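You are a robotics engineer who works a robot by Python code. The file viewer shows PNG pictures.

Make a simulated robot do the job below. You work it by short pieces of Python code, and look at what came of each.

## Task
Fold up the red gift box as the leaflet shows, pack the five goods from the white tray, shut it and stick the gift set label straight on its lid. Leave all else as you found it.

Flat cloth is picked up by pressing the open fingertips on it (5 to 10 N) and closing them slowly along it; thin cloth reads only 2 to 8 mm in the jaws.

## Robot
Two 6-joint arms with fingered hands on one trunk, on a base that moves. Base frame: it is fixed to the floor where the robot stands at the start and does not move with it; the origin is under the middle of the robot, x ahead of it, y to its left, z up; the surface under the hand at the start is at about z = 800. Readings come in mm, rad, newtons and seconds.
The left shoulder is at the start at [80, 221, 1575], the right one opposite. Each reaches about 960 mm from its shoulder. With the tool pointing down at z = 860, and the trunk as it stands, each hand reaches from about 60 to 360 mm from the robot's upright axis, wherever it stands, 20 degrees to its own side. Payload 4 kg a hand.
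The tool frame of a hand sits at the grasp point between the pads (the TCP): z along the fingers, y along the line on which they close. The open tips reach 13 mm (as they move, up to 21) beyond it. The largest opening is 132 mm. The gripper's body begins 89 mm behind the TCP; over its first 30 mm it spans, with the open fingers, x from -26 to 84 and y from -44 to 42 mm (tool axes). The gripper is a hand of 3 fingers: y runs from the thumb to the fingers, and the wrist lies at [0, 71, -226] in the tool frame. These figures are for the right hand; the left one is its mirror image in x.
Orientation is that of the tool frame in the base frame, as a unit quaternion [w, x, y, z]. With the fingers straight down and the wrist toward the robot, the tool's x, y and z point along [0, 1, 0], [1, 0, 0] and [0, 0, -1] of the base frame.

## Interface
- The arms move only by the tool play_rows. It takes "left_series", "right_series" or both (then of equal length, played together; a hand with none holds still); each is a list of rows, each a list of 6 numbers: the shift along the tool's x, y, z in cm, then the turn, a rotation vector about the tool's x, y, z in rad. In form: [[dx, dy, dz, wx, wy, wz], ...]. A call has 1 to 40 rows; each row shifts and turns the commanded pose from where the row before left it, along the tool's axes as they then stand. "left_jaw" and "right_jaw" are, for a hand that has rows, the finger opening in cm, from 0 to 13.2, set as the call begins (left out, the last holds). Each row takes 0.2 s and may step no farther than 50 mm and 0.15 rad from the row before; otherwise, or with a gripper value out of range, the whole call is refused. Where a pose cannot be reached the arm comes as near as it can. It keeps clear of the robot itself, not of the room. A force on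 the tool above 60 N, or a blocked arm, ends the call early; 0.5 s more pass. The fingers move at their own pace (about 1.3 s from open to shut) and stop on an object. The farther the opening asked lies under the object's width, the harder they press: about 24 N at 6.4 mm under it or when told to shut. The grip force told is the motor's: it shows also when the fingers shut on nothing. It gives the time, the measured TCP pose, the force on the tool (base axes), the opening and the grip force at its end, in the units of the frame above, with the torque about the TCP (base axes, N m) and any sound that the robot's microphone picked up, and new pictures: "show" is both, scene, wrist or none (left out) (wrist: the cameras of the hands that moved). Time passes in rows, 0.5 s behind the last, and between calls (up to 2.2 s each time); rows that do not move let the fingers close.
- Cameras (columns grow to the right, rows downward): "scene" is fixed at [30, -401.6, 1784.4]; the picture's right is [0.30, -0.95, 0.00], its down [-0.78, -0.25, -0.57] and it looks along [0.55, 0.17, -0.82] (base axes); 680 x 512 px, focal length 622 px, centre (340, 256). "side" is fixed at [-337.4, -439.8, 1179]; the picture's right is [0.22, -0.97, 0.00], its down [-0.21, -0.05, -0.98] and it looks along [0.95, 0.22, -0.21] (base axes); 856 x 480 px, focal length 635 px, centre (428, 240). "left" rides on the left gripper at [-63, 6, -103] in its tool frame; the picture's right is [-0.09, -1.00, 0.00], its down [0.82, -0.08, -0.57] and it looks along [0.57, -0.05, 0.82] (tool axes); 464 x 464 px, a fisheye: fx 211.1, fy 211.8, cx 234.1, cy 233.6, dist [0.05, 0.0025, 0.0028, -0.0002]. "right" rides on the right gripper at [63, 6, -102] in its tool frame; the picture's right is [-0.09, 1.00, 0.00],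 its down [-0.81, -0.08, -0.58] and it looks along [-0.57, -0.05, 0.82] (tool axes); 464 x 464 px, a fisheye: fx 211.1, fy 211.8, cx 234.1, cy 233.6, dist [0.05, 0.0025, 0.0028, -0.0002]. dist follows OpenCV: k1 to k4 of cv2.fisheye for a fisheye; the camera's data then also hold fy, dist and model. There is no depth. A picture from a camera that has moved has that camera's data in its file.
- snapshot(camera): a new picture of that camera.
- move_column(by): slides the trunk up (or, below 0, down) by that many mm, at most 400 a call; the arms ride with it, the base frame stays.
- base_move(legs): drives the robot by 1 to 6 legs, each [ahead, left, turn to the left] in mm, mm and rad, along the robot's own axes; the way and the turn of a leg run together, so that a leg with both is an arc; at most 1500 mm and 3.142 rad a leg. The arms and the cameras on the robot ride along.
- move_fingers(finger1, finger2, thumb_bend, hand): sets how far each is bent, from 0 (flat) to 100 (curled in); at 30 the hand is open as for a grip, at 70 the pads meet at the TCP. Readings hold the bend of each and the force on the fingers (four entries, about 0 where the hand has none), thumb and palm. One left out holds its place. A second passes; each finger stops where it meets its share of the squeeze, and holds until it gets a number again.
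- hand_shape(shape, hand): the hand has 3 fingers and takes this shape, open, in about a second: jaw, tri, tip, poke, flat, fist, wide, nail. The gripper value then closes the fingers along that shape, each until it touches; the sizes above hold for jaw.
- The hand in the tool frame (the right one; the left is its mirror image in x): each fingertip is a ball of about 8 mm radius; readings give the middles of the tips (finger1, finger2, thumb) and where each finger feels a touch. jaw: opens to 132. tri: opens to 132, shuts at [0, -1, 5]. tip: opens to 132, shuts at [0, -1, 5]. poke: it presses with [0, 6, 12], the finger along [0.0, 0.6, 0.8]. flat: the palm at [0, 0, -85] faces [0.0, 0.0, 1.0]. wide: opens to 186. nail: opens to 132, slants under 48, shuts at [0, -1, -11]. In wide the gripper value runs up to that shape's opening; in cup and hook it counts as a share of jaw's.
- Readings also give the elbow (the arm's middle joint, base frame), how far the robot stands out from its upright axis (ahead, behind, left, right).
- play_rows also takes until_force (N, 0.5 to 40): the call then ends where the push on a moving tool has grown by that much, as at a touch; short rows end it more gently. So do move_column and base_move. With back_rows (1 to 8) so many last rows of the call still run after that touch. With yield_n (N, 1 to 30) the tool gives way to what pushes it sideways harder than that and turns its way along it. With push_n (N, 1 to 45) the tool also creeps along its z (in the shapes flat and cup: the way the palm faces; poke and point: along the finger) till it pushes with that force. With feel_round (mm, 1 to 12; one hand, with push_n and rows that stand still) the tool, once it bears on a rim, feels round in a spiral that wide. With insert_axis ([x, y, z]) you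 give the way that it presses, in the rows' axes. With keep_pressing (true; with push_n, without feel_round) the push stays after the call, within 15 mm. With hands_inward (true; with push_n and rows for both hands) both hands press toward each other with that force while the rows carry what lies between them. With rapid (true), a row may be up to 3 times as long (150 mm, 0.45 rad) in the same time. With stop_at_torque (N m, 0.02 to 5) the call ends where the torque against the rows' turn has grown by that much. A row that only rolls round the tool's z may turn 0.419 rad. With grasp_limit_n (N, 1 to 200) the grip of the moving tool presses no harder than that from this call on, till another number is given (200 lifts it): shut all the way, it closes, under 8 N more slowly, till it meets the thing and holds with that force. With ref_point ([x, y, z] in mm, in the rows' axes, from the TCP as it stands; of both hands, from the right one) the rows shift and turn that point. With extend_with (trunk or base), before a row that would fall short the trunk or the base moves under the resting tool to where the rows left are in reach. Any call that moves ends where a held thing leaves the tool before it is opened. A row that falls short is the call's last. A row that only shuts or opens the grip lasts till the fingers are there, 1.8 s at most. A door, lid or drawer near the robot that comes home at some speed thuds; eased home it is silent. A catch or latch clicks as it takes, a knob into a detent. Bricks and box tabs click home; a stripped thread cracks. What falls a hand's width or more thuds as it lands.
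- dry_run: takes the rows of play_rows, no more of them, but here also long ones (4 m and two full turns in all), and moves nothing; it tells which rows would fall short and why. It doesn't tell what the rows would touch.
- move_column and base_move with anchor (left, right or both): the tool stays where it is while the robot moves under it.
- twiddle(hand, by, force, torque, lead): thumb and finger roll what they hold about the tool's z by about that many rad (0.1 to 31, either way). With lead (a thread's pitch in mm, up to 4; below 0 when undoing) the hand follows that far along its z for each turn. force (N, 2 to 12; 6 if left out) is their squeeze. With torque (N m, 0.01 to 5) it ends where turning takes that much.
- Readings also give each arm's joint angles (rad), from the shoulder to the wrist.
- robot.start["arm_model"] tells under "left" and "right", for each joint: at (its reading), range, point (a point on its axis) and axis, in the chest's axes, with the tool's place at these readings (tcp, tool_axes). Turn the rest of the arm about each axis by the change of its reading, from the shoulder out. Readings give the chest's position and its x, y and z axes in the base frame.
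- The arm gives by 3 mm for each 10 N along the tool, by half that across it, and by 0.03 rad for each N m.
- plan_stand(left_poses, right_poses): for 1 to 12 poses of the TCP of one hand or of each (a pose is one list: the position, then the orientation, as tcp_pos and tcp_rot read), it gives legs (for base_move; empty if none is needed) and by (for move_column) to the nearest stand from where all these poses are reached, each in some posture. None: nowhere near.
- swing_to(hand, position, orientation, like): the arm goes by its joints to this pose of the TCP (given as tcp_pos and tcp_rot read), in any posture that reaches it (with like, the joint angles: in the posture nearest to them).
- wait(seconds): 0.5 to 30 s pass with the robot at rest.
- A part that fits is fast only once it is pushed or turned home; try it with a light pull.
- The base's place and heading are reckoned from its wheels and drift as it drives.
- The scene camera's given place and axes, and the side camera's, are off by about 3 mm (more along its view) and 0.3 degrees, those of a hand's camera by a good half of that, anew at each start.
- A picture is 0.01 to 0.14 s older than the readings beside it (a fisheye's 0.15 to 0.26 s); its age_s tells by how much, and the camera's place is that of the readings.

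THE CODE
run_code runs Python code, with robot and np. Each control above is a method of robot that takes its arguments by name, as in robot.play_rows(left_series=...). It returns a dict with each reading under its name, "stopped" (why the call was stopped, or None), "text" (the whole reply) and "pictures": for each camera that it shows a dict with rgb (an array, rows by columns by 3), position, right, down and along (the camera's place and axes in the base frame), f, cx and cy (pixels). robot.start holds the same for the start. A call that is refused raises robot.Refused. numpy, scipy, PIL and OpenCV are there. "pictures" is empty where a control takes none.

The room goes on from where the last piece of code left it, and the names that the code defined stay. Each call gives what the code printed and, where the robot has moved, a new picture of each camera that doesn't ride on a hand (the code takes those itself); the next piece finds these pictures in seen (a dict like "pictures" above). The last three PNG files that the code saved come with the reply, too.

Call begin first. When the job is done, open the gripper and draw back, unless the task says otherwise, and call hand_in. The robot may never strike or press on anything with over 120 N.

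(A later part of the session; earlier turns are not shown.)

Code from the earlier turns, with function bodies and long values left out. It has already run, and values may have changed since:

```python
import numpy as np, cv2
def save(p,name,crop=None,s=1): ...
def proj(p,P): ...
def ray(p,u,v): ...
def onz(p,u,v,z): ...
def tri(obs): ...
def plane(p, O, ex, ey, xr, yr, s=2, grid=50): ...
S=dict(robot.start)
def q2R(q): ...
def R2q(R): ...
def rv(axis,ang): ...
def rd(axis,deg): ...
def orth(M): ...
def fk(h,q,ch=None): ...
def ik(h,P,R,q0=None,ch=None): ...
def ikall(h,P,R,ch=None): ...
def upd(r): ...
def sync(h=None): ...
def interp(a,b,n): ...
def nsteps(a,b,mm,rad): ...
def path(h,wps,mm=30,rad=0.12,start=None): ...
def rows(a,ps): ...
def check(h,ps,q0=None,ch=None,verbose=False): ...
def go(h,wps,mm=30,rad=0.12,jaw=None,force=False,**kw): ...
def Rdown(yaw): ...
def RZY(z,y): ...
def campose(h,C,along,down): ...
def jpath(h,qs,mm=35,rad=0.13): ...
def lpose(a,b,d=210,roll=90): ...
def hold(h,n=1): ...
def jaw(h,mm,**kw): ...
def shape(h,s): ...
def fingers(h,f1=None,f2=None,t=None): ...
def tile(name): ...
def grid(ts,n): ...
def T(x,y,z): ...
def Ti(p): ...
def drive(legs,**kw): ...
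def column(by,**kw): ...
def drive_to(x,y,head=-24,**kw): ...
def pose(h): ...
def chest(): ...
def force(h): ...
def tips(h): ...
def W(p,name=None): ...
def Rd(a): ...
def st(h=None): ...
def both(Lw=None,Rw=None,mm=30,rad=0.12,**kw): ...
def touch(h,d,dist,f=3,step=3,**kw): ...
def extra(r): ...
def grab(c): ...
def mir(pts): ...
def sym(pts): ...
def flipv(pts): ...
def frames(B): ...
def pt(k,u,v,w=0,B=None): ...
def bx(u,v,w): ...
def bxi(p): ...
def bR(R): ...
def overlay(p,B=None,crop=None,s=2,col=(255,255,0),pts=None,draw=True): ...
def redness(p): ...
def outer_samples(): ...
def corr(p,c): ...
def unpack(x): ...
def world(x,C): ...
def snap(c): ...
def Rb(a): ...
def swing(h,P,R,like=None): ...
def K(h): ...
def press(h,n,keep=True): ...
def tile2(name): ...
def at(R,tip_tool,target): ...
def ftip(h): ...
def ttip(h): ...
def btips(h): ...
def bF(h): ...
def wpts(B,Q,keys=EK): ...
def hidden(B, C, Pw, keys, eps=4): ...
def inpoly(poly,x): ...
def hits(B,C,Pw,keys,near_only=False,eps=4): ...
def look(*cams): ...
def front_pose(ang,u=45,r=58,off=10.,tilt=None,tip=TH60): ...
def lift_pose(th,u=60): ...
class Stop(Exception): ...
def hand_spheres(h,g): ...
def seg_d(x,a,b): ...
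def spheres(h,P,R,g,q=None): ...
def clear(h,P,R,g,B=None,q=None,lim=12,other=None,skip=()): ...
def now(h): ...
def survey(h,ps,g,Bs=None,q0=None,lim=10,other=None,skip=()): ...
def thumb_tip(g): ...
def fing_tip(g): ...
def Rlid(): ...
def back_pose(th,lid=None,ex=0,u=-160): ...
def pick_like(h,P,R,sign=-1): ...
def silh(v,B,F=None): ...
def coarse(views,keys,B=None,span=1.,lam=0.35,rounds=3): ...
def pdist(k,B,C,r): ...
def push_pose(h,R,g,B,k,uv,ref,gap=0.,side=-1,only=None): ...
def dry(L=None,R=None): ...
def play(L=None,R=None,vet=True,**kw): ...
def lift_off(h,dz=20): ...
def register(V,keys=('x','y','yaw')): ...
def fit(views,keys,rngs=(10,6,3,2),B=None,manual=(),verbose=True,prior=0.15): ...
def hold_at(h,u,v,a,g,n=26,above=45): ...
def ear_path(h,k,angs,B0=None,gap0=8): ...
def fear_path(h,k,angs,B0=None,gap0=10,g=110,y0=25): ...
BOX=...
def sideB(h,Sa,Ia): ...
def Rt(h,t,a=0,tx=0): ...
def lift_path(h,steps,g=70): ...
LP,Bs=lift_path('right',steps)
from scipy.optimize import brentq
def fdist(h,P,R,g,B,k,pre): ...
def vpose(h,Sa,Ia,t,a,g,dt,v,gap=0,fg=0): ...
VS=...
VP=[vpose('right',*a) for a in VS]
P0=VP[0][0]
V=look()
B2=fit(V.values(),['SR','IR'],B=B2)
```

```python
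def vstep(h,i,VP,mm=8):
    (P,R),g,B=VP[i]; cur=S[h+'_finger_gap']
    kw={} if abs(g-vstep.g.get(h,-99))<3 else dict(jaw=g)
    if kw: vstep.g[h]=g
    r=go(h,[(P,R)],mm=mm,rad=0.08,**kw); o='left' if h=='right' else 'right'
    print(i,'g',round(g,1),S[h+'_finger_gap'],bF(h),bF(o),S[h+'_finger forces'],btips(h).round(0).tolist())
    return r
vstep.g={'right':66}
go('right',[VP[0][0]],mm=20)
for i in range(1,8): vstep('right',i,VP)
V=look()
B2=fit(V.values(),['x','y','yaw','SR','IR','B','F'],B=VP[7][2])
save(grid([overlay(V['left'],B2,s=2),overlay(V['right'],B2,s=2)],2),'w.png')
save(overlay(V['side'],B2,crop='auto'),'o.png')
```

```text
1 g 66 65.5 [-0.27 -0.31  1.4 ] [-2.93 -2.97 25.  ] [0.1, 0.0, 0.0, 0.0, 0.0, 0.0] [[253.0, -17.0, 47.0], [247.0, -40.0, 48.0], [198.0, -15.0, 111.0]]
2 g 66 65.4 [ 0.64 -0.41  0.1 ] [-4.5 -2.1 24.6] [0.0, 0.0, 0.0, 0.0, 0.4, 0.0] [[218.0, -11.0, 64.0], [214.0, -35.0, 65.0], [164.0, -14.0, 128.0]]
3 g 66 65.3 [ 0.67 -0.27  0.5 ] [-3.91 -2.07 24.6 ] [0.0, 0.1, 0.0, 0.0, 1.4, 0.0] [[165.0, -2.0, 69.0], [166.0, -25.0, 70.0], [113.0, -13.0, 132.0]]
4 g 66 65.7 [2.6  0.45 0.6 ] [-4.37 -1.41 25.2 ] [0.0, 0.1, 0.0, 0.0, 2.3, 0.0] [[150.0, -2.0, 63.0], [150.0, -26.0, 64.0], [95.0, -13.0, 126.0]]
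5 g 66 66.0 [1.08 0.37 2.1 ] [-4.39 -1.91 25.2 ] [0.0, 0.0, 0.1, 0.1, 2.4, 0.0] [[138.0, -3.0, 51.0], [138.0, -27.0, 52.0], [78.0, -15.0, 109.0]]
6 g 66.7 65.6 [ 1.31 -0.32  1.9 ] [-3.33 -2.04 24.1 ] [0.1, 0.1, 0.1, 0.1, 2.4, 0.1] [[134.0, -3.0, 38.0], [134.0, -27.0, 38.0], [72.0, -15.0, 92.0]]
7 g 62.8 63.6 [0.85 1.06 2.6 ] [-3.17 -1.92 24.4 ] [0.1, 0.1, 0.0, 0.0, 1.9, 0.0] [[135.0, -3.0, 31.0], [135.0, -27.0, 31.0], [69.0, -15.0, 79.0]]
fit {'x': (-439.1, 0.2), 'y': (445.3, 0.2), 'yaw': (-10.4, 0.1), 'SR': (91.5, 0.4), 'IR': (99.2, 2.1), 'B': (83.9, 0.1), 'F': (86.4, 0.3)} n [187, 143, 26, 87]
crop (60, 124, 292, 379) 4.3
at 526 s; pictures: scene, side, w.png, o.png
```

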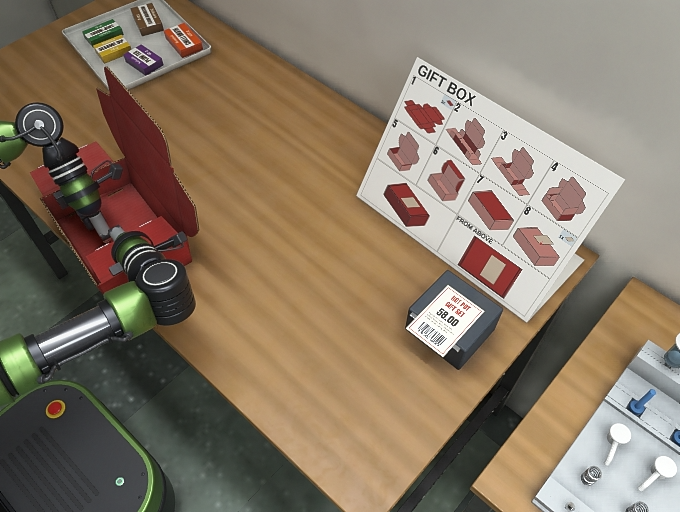

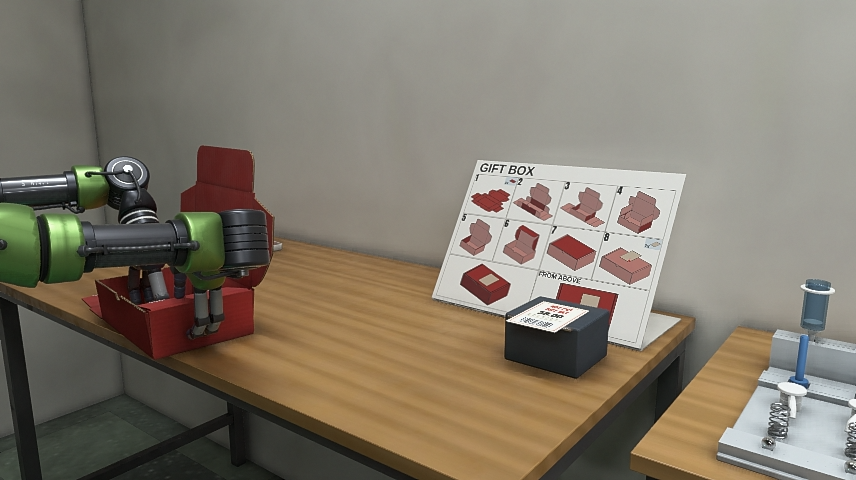

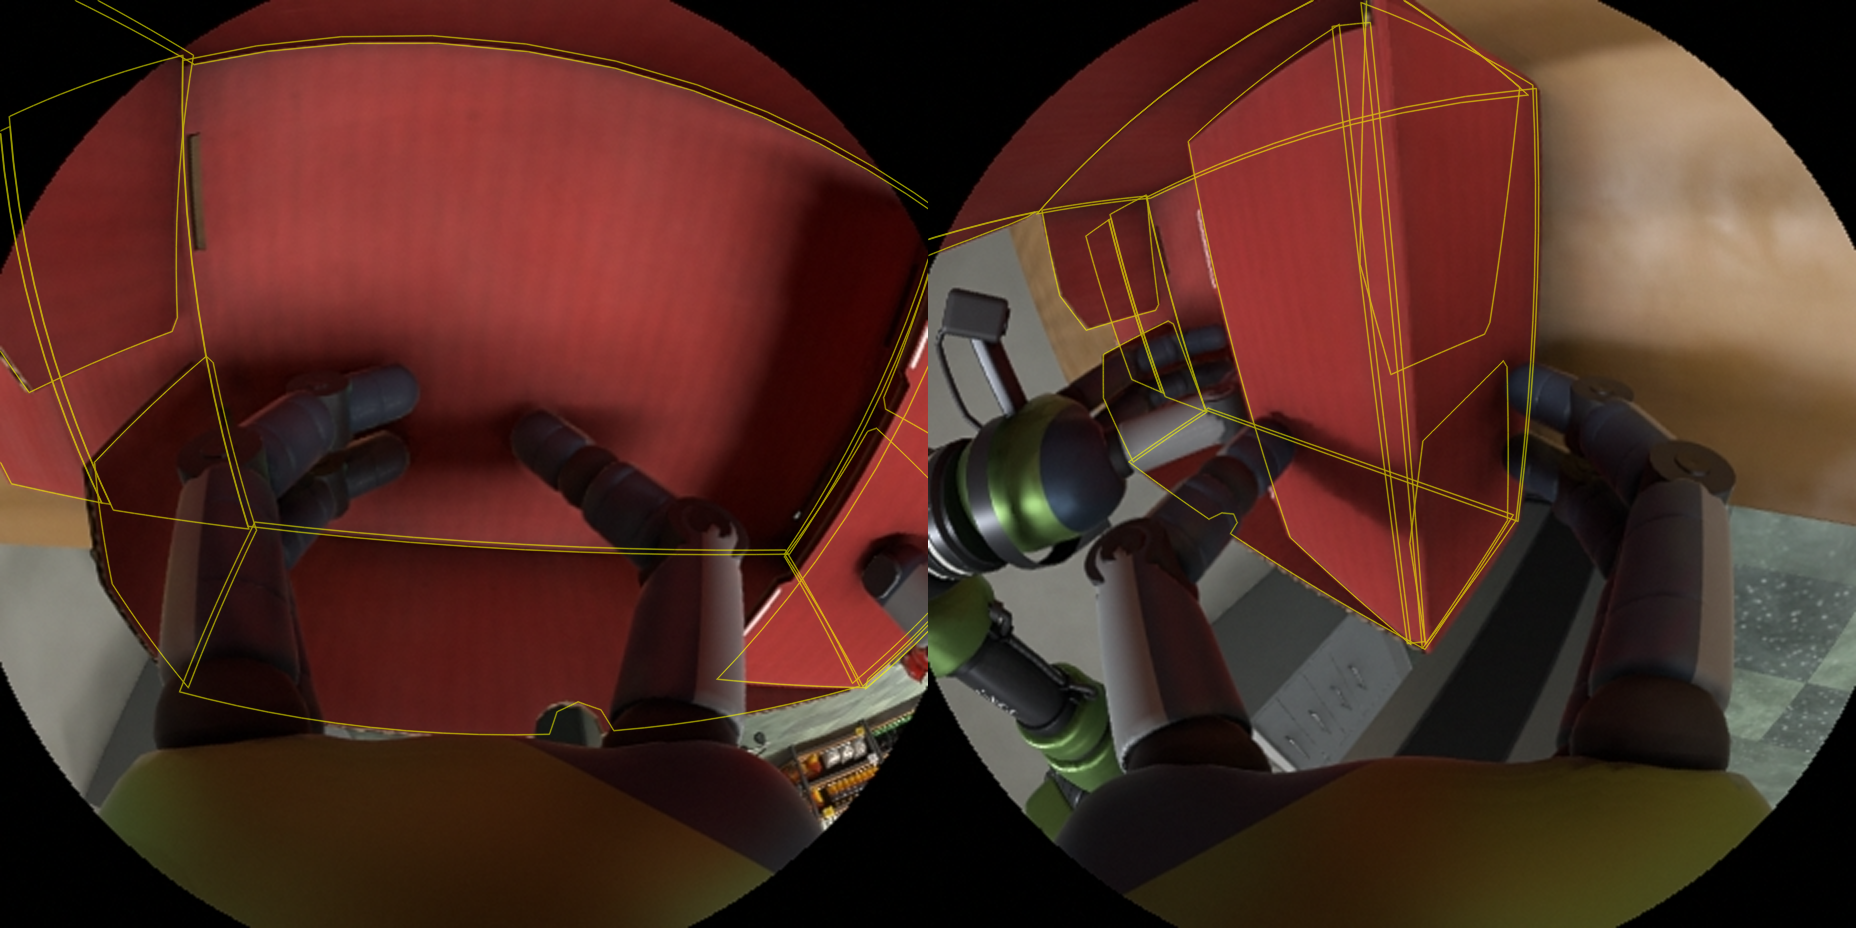

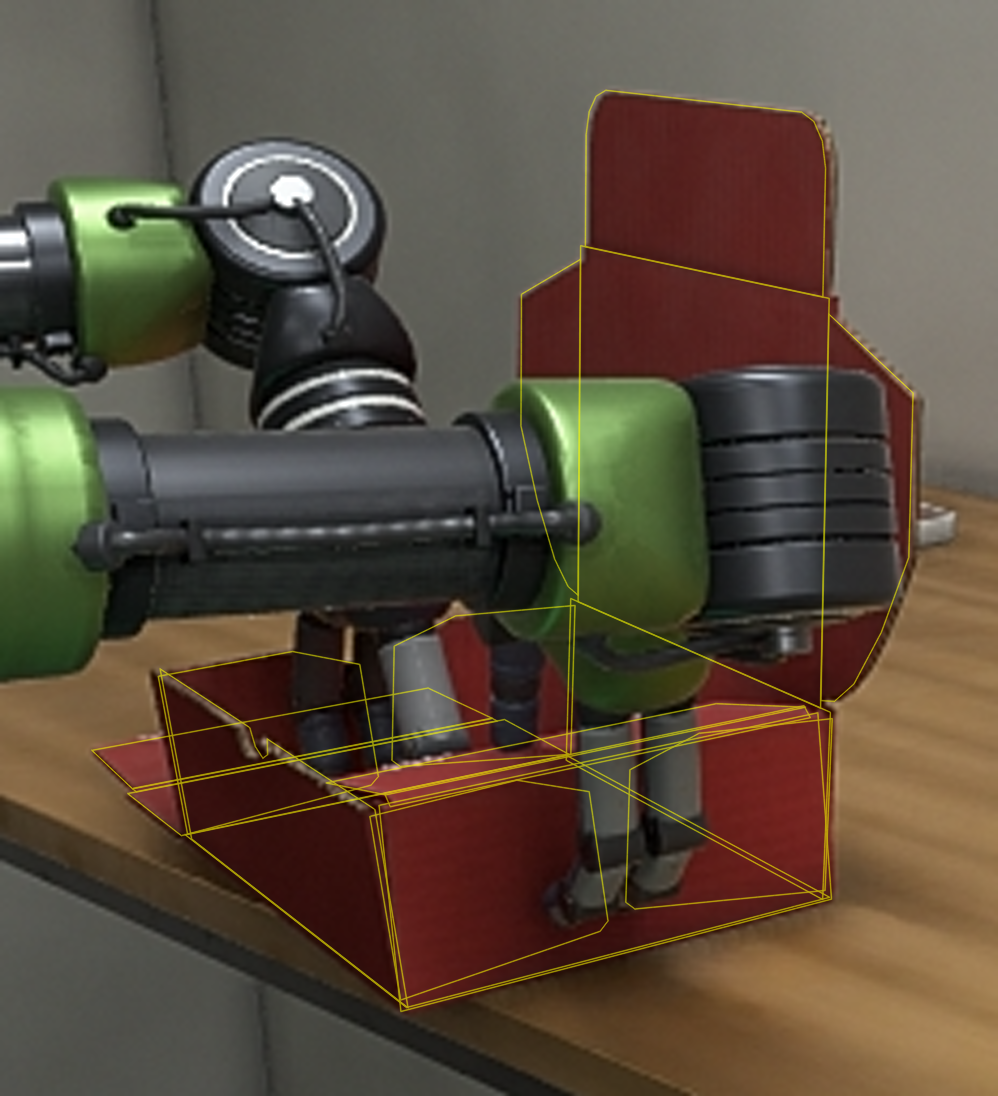

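```python
for i in range(8,12): vstep('right',i,VP,mm=5)
V=look()
B2=fit(V.values(),['x','y','yaw','SR','B','F'],B=VP[11][2])
save(grid([overlay(V['left'],B2,s=2),overlay(V['right'],B2,s=2)],2),'w.png')
save(overlay(V['side'],B2,crop='auto',draw=False),'o.png')
```

```text
8 g 55.1 50.9 [ 1.03 -0.63  1.1 ] [-3.06 -1.73 25.8 ] [1.8, 1.9, 0.0, 0.1, 2.3, 0.0] [[133.0, -3.0, 31.0], [133.0, -27.0, 31.0], [74.0, -15.0, 64.0]]
9 g 44.5 42.4 [ 0.37 -1.08  1.3 ] [-4.17 -1.88 24.7 ] [1.7, 1.6, 0.2, 0.1, 3.4, 0.0] [[132.0, -3.0, 30.0], [133.0, -27.0, 30.0], [79.0, -15.0, 52.0]]
10 g 33.0 34.8 [ 1.5  -0.43  0.4 ] [-2.41 -2.86 25.6 ] [1.6, 1.6, 0.1, 0.0, 3.3, 0.0] [[132.0, -3.0, 29.0], [133.0, -27.0, 29.0], [89.0, -15.0, 39.0]]
11 g 20.9 25.0 [-0.81 -2.01  5.  ] [-2.55 -0.17 25.4 ] [7.2, 7.2, 0.0, 0.0, 17.6, 0.0] [[133.0, -3.0, 31.0], [132.0, -27.0, 32.0], [98.0, -15.0, 37.0]]
fit {'x': (-439.1, 0.2), 'y': (445.7, 0.3), 'yaw': (-10.4, 0.1), 'SR': (89.8, 0.4), 'B': (86.6, 0.1), 'F': (86.6, 0.4)} n [186, 133, 27, 40]
crop (61, 124, 287, 378) 4.3
at 531 s; pictures: scene, side, w.png, o.png
```

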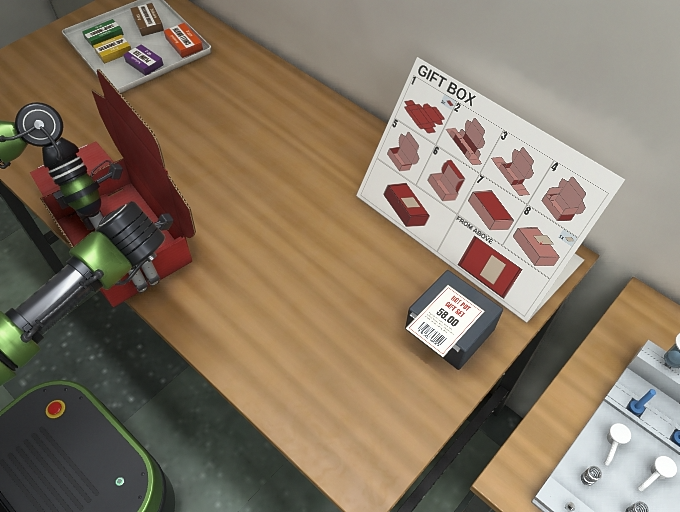

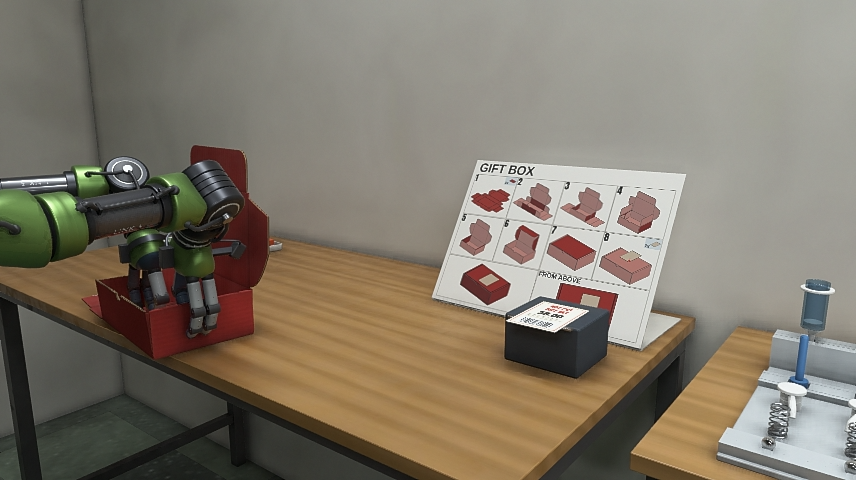

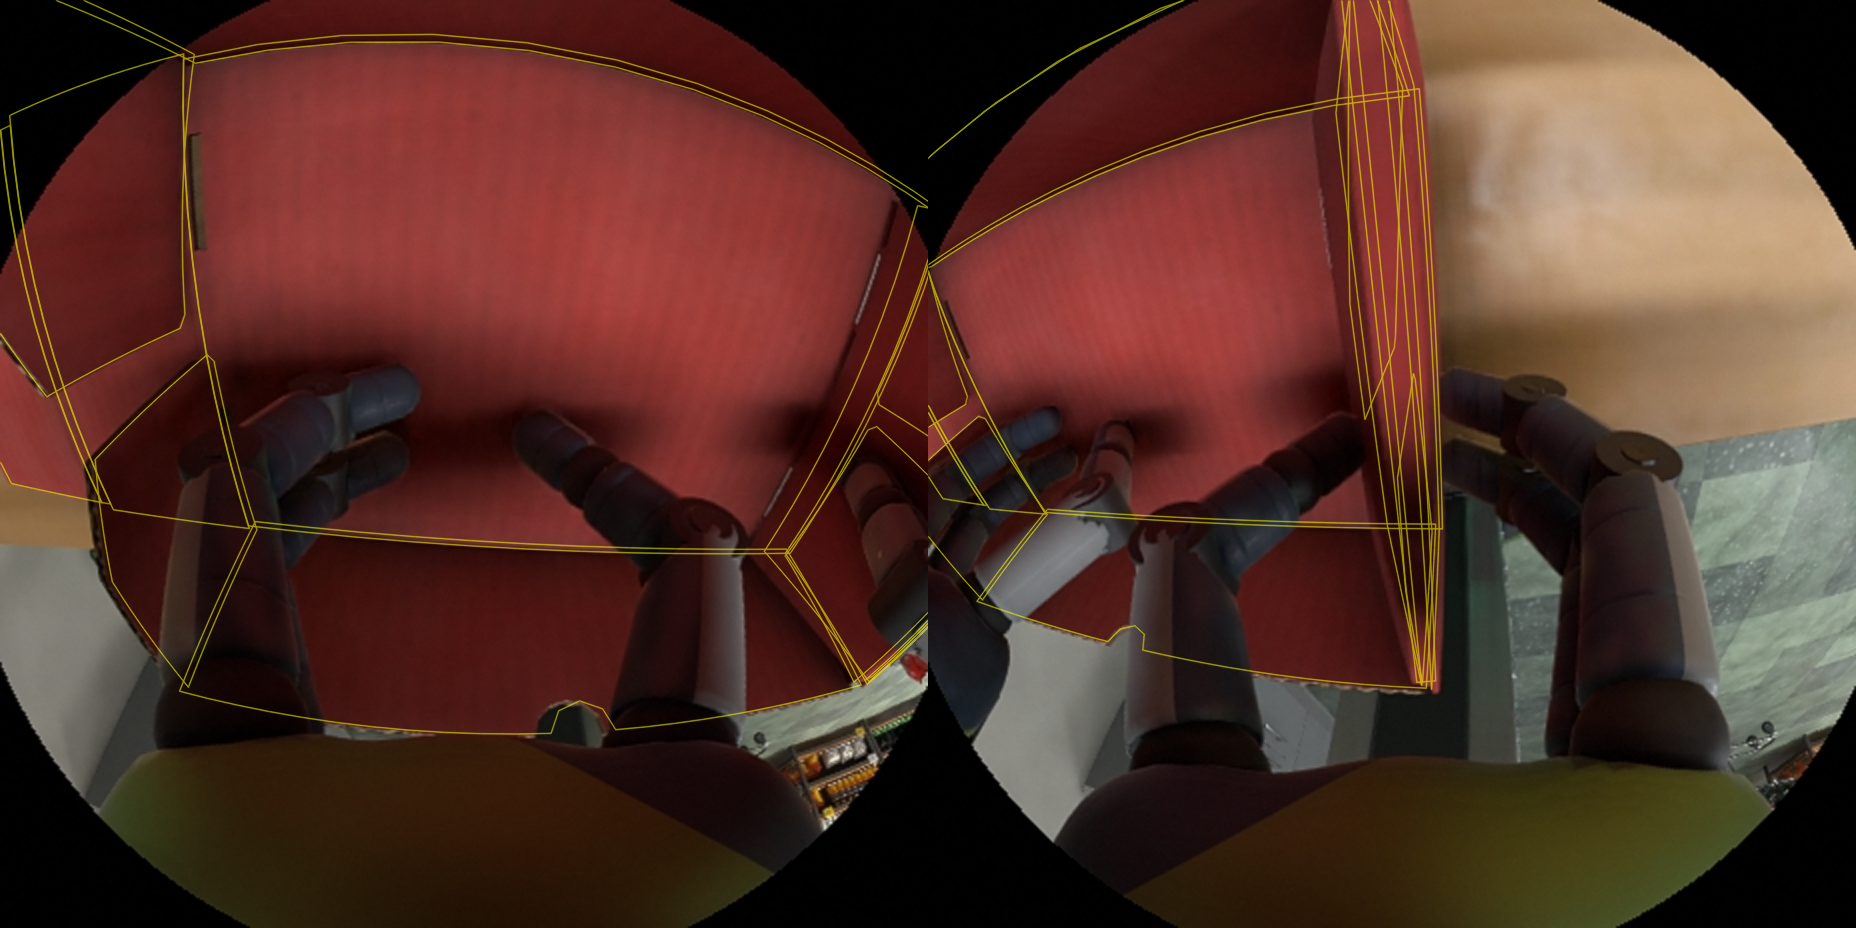

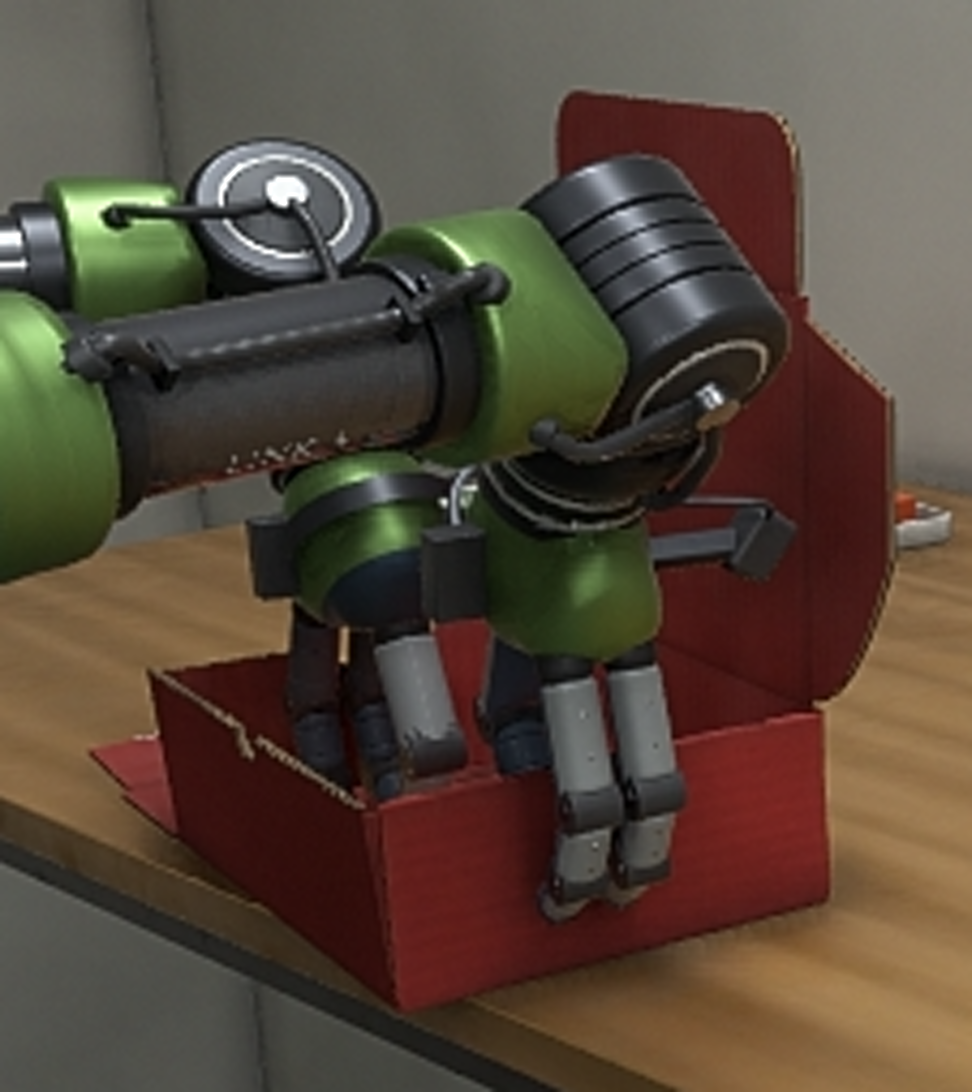

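```python
print(S['right_finger_force'])
r=jaw('right',16); print(r['text'][:1500])
print(bF('right'),S['right_finger_gap'],S['right_finger forces'],btips('right').round(0).tolist())
V=look('left','right')
save(grid([overlay(V['left'],B2,s=2,draw=False),overlay(V['right'],B2,s=2,draw=False)],2),'w.png')
```

```text
17.9
t: 531.1
left_tcp_pos: [587.0, 265.9, 815.4]
left_tcp_rot: [0.004, 0.297, 0.955, 0.002]
left_wrist_force: [1.4, 4.1, 24.7]
left_mean force: [0.31, 3.12, 24.7]
left_still pressing with: 25
left_torque: [0.26, -0.04, 0.02]
left_finger_gap: 37.0
left_finger_force: 0.7
left_shape: jaw
left_bend: [62.0, 60.0, 60.0]
left_finger forces: [6.1, 10.5, 0.0, 0.0, 7.8, 0.1]
left_fingertips: [[-12.1, 23.0, 4.1], [11.8, 25.6, 3.3], [0.3, -22.6, 2.9]]
left_touch: [[-8.7, 21.6, 13.9], [13.4, 24.3, 13.2], [2.9, -23.7, 12.4]]
left_joint angles: [-0.295, 0.003, 0.0, 1.58, -2.454, 1.501, -1.48]
left_elbow: [366.7, 548.8, 1075.7]
right_tcp_pos: [508.3, 134.0, 836.7]
right_tcp_rot: [-0.05, 0.955, -0.293, 0.015]
right_wrist_force: [-2.0, 1.0, 4.6]
right_mean force: [-2.03, 1.7, 4.86]
right_torque: [0.02, -0.02, 0.03]
right_finger_gap: 25.0
right_finger_force: 24.5
right_shape: jaw
right_bend: [65.0, 65.0, 63.0]
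right_finger forces: [9.7, 9.4, 0.0, 0.1, 20.4, 0.0]
right_fingertips: [[12.6, 17.0, 3.4], [-11.8, 17.5, 4.6], [-0.2, -16.0, 1.3]]
right_touch: [[11.6, 11.9, 5.2], [-10.5, 11.7, 5.3], [0.2, -11.5, 2.8]]
right_joint angles: [-0.058, -0.157, 0.0, 1.78, 0.785, -1.443, 1.772]
right_elbow: [137.1, 177.8, 1073.7]
right joints allow a turn about the tool's z of: [1.047, -0.873]
trunk travel left (down, up): [-702.0, 138.0]
robot x, y, heading: [174.9, 408.9, -0.422]
stands out: [523.0, 290.0, 310.0, 296.0]
chest position: [172.9, 405.5, 1449.8]
chest axes: [[0.9122, -0.4097, 0.0008], [0.4097, 0.9122
[ 0.3  -2.22  4.6 ] 25.0 [9.7, 9.4, 0.0, 0.1, 20.4, 0.0] [[132.0, -3.0, 32.0], [132.0, -27.0, 30.0], [99.0, -16.0, 37.0]]
at 531 s; pictures: scene, side, w.png
```

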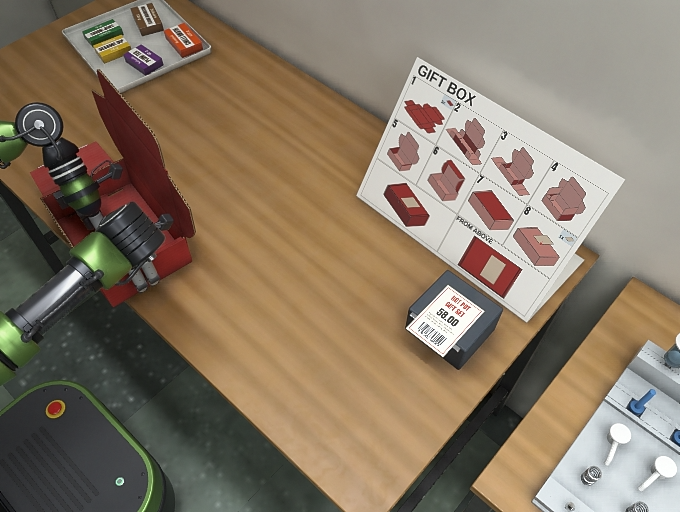

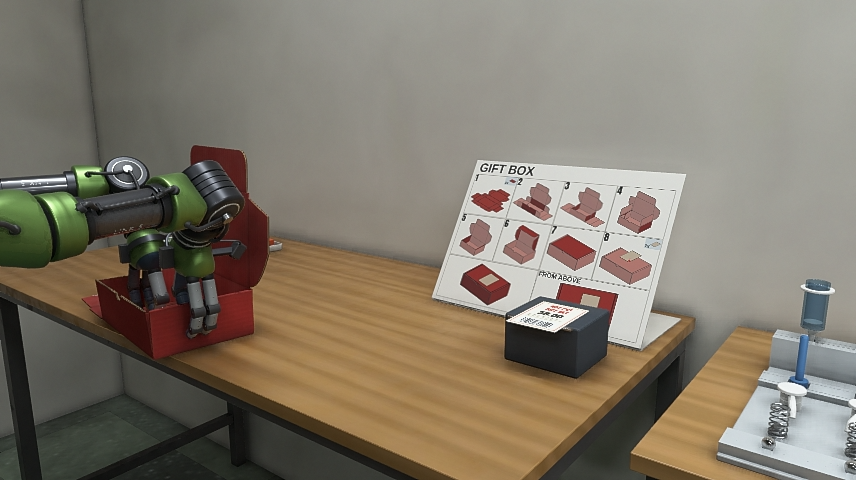

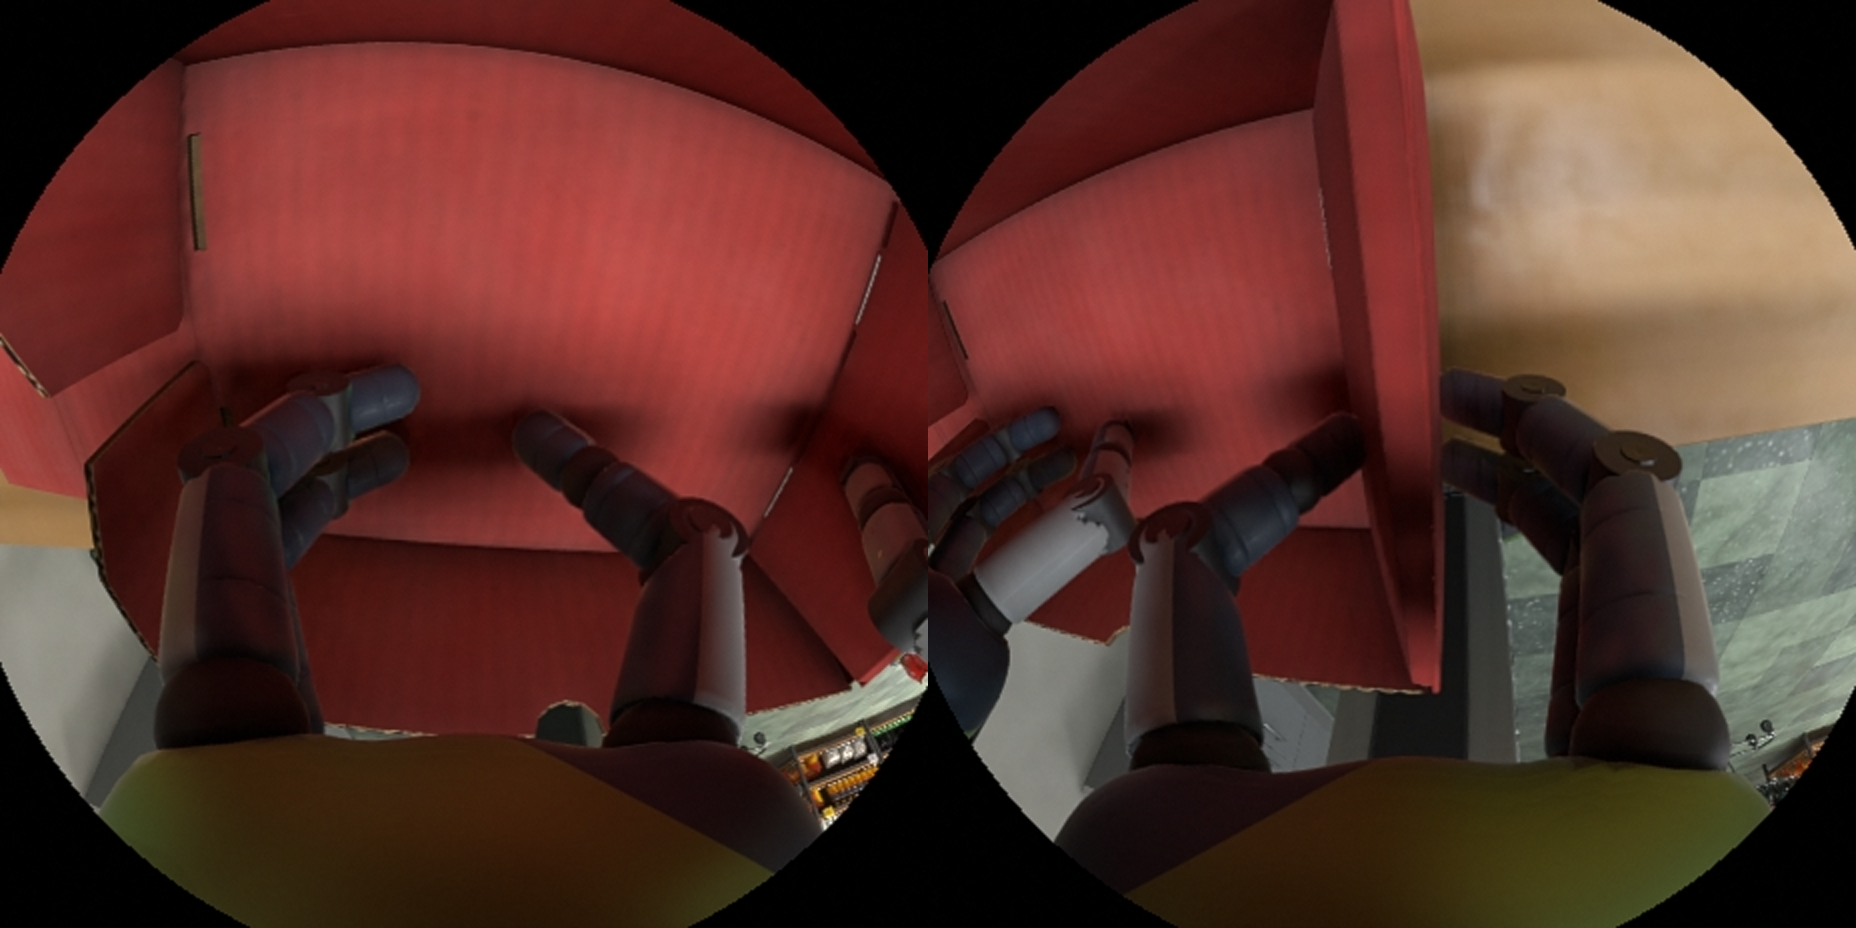

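```python
ub=bR(np.eye(3))
a=plane(V['left'],bx(0,0,3),ub[:,0],ub[:,1],(40,140),(-95,95),s=5,grid=20)
b=plane(V['right'],bx(0,0,3),ub[:,0],ub[:,1],(40,140),(-95,95),s=5,grid=20)
c=plane(V['right'],bx(0,0,78.5),ub[:,0],ub[:,1],(70,170),(-95,95),s=5,grid=20)
save(grid([a,b,c],3),'a.png')
save(grid([overlay(V['left'],B2,crop=(340,80,464,360),s=4,draw=False),overlay(V['right'],B2,crop=(170,80,294,360),s=4,draw=False)],2),'b.png')
```

```text
at 531 s; pictures: a.png, b.png
```

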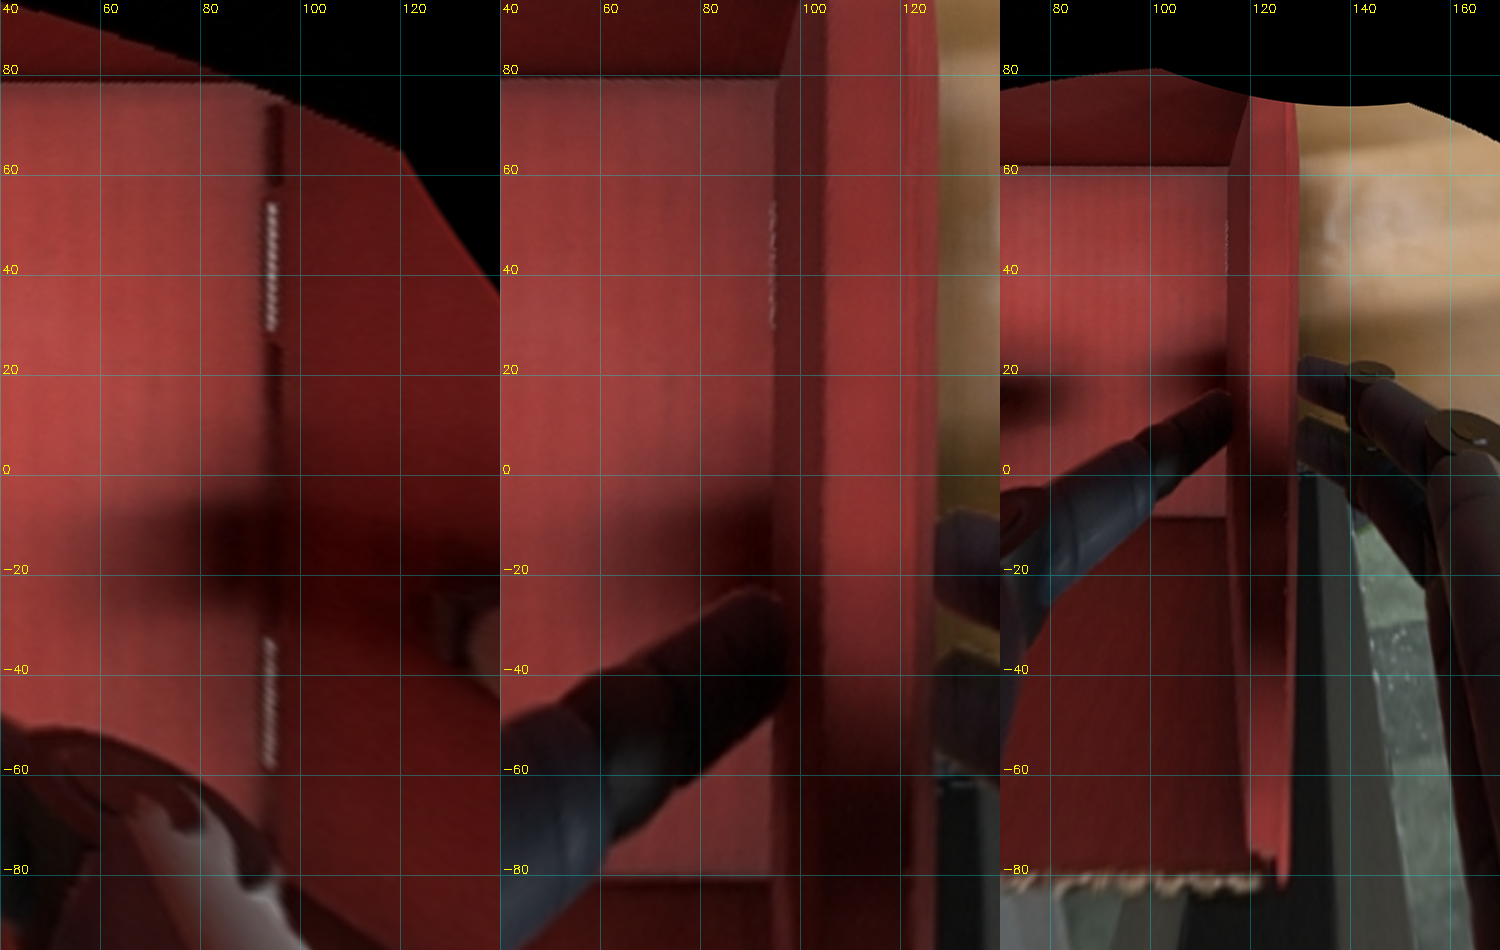

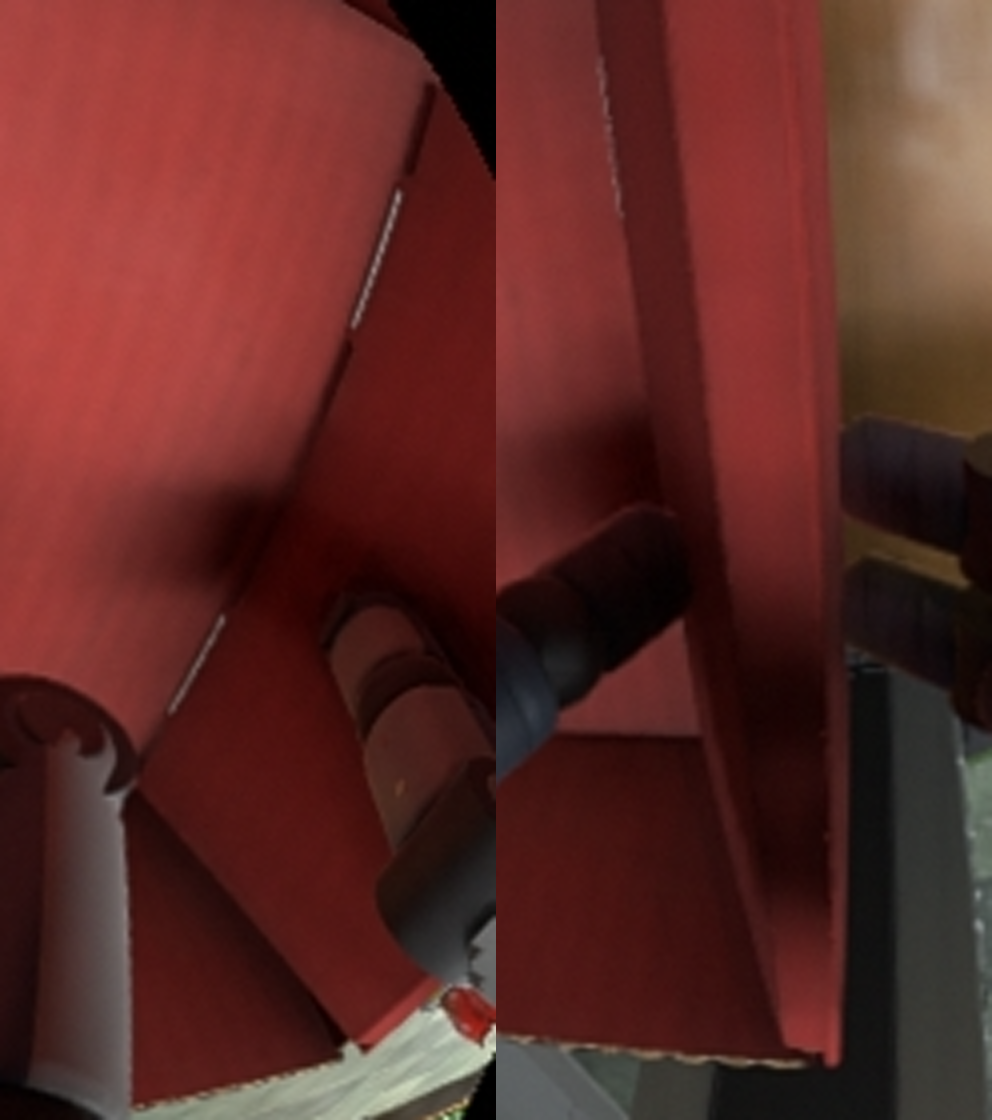

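```python
BOX.update({k:B2[k] for k in ('x','y','yaw','B','F')})
def rep(h,tag=''):
    o='left' if h=='right' else 'right'
    print(tag,'gap',S[h+'_finger_gap'],'F',bF(h),'Fo',bF(o),S[h+'_finger forces'],btips(h).round(0).tolist(),[l for l in S['text'].split('\n') if 'sound' in l or 'click' in l])
try:
    go('right',[(bx(110.5,-15,25),Rt('right',-2))],mm=5,jaw=31)
except Stop as e: print('stop',e); go('right',[(bx(110.5,-15,25),Rt('right',-2))],mm=5)
rep('right','low')
jaw('right',20); rep('right','sq')
for t,u,g in [(3,113,10),(8,115,0),(13,117,None)]:
    go('right',[(bx(u,-15,25),Rt('right',t))],mm=3,rad=0.04,jaw=g); rep('right',t)
V=look('left','right')
save(grid([overlay(V['left'],B2,s=2,draw=False),overlay(V['right'],B2,s=2,draw=False)],2),'w.png')
```

```text
low gap 31.5 F [ 1.58 -0.01  3.  ] Fo [-3.78 -1.74 26.1 ] [1.5, 1.3, 0.1, 0.0, 1.4, 0.0] [[132.0, -4.0, 23.0], [132.0, -27.0, 23.0], [90.0, -16.0, 24.0]] []
sq gap 27.7 F [4.17 1.16 2.2 ] Fo [-3.98 -3.21 24.5 ] [10.4, 10.0, 0.0, 0.1, 16.0, 0.0] [[131.0, -3.0, 24.0], [131.0, -27.0, 23.0], [94.0, -16.0, 24.0]] []
3 gap 25.5 F [ 5.02 -0.08  0.9 ] Fo [-4.36 -1.77 24.4 ] [9.7, 9.2, 0.0, 0.1, 13.1, 0.1] [[130.0, -3.0, 23.0], [130.0, -27.0, 21.0], [98.0, -15.0, 25.0]] []
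8 gap 23.6 F [3.69 0.1  2.2 ] Fo [-3.17 -1.56 25.2 ] [8.9, 9.3, 0.1, 0.0, 13.5, 0.0] [[128.0, -3.0, 21.0], [129.0, -26.0, 21.0], [101.0, -14.0, 26.0]] []
13 gap 21.4 F [ 5.77 -0.29 -0.1 ] Fo [-4.23 -1.44 25.1 ] [9.1, 9.0, 0.0, 0.1, 11.7, 0.0] [[131.0, -3.0, 20.0], [129.0, -26.0, 19.0], [105.0, -15.0, 26.0]] []
at 538 s; pictures: scene, side, w.png
```

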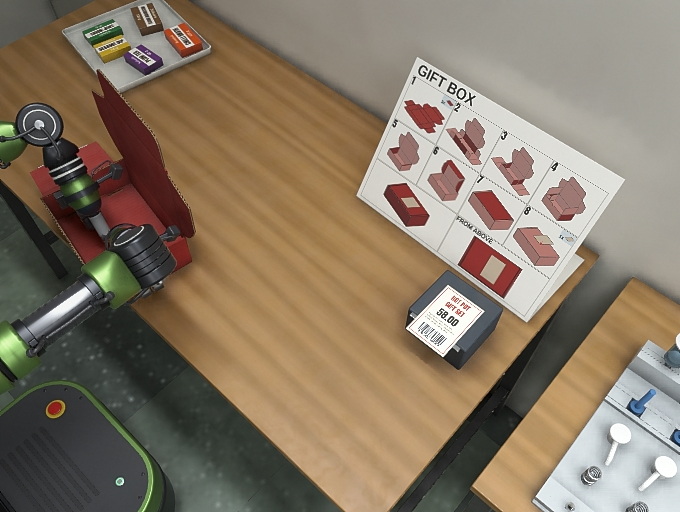

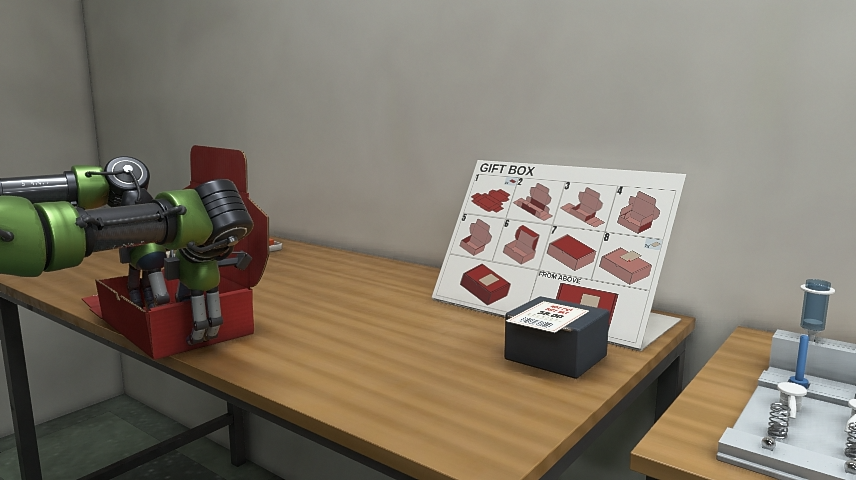

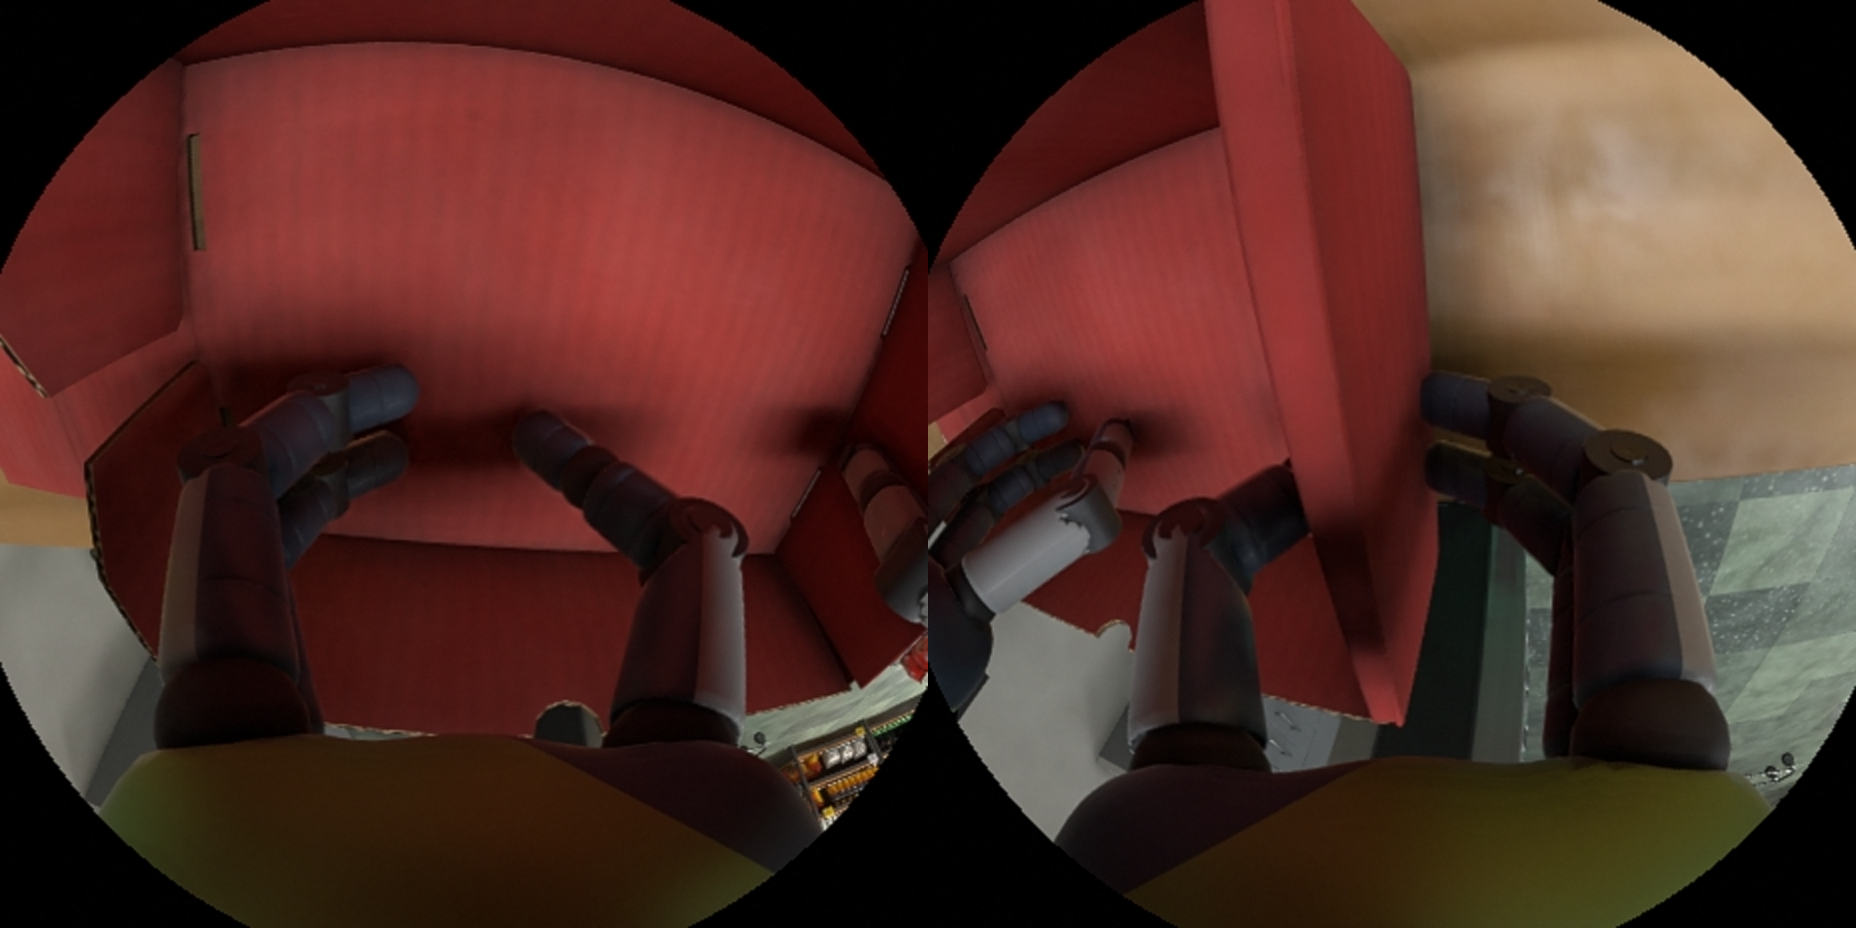

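```python
for t,u in [(17,120),(20,122.5),(22,124.5)]:
    go('right',[(bx(u,-15,25),Rt('right',t))],mm=3,rad=0.04); rep('right',t); print(S['right_finger_force'])
V=look('left','right')
a=plane(V['left'],bx(0,0,3),ub[:,0],ub[:,1],(60,140),(-95,95),s=5,grid=20)
save(grid([overlay(V['left'],B2,s=2,draw=False),overlay(V['right'],B2,s=2,draw=False)],2),'w.png'); save(a,'a.png')
```

```text
17 gap 19.4 F [ 2.51 -1.19  0.1 ] Fo [-2.31 -1.94 25.3 ] [8.1, 9.5, 0.0, 0.0, 16.4, 0.0] [[131.0, -3.0, 21.0], [130.0, -27.0, 20.0], [109.0, -15.0, 29.0]] []
23.7
20 gap 18.7 F [-4.54 -0.8   0.5 ] Fo [-1.44 -2.32 25.6 ] [7.5, 7.8, 0.1, 0.0, 19.5, 0.0] [[133.0, -3.0, 19.0], [133.0, -27.0, 18.0], [112.0, -15.0, 27.0]] []
23.9
22 gap 18.2 F [-6.76 -0.39  0.3 ] Fo [-1.22 -1.93 24.4 ] [7.3, 6.6, 0.0, 0.0, 21.3, 0.0] [[130.0, -2.0, 18.0], [130.0, -26.0, 19.0], [109.0, -14.0, 29.0]] []
24.1
at 540 s; pictures: scene, side, w.png, a.png
```

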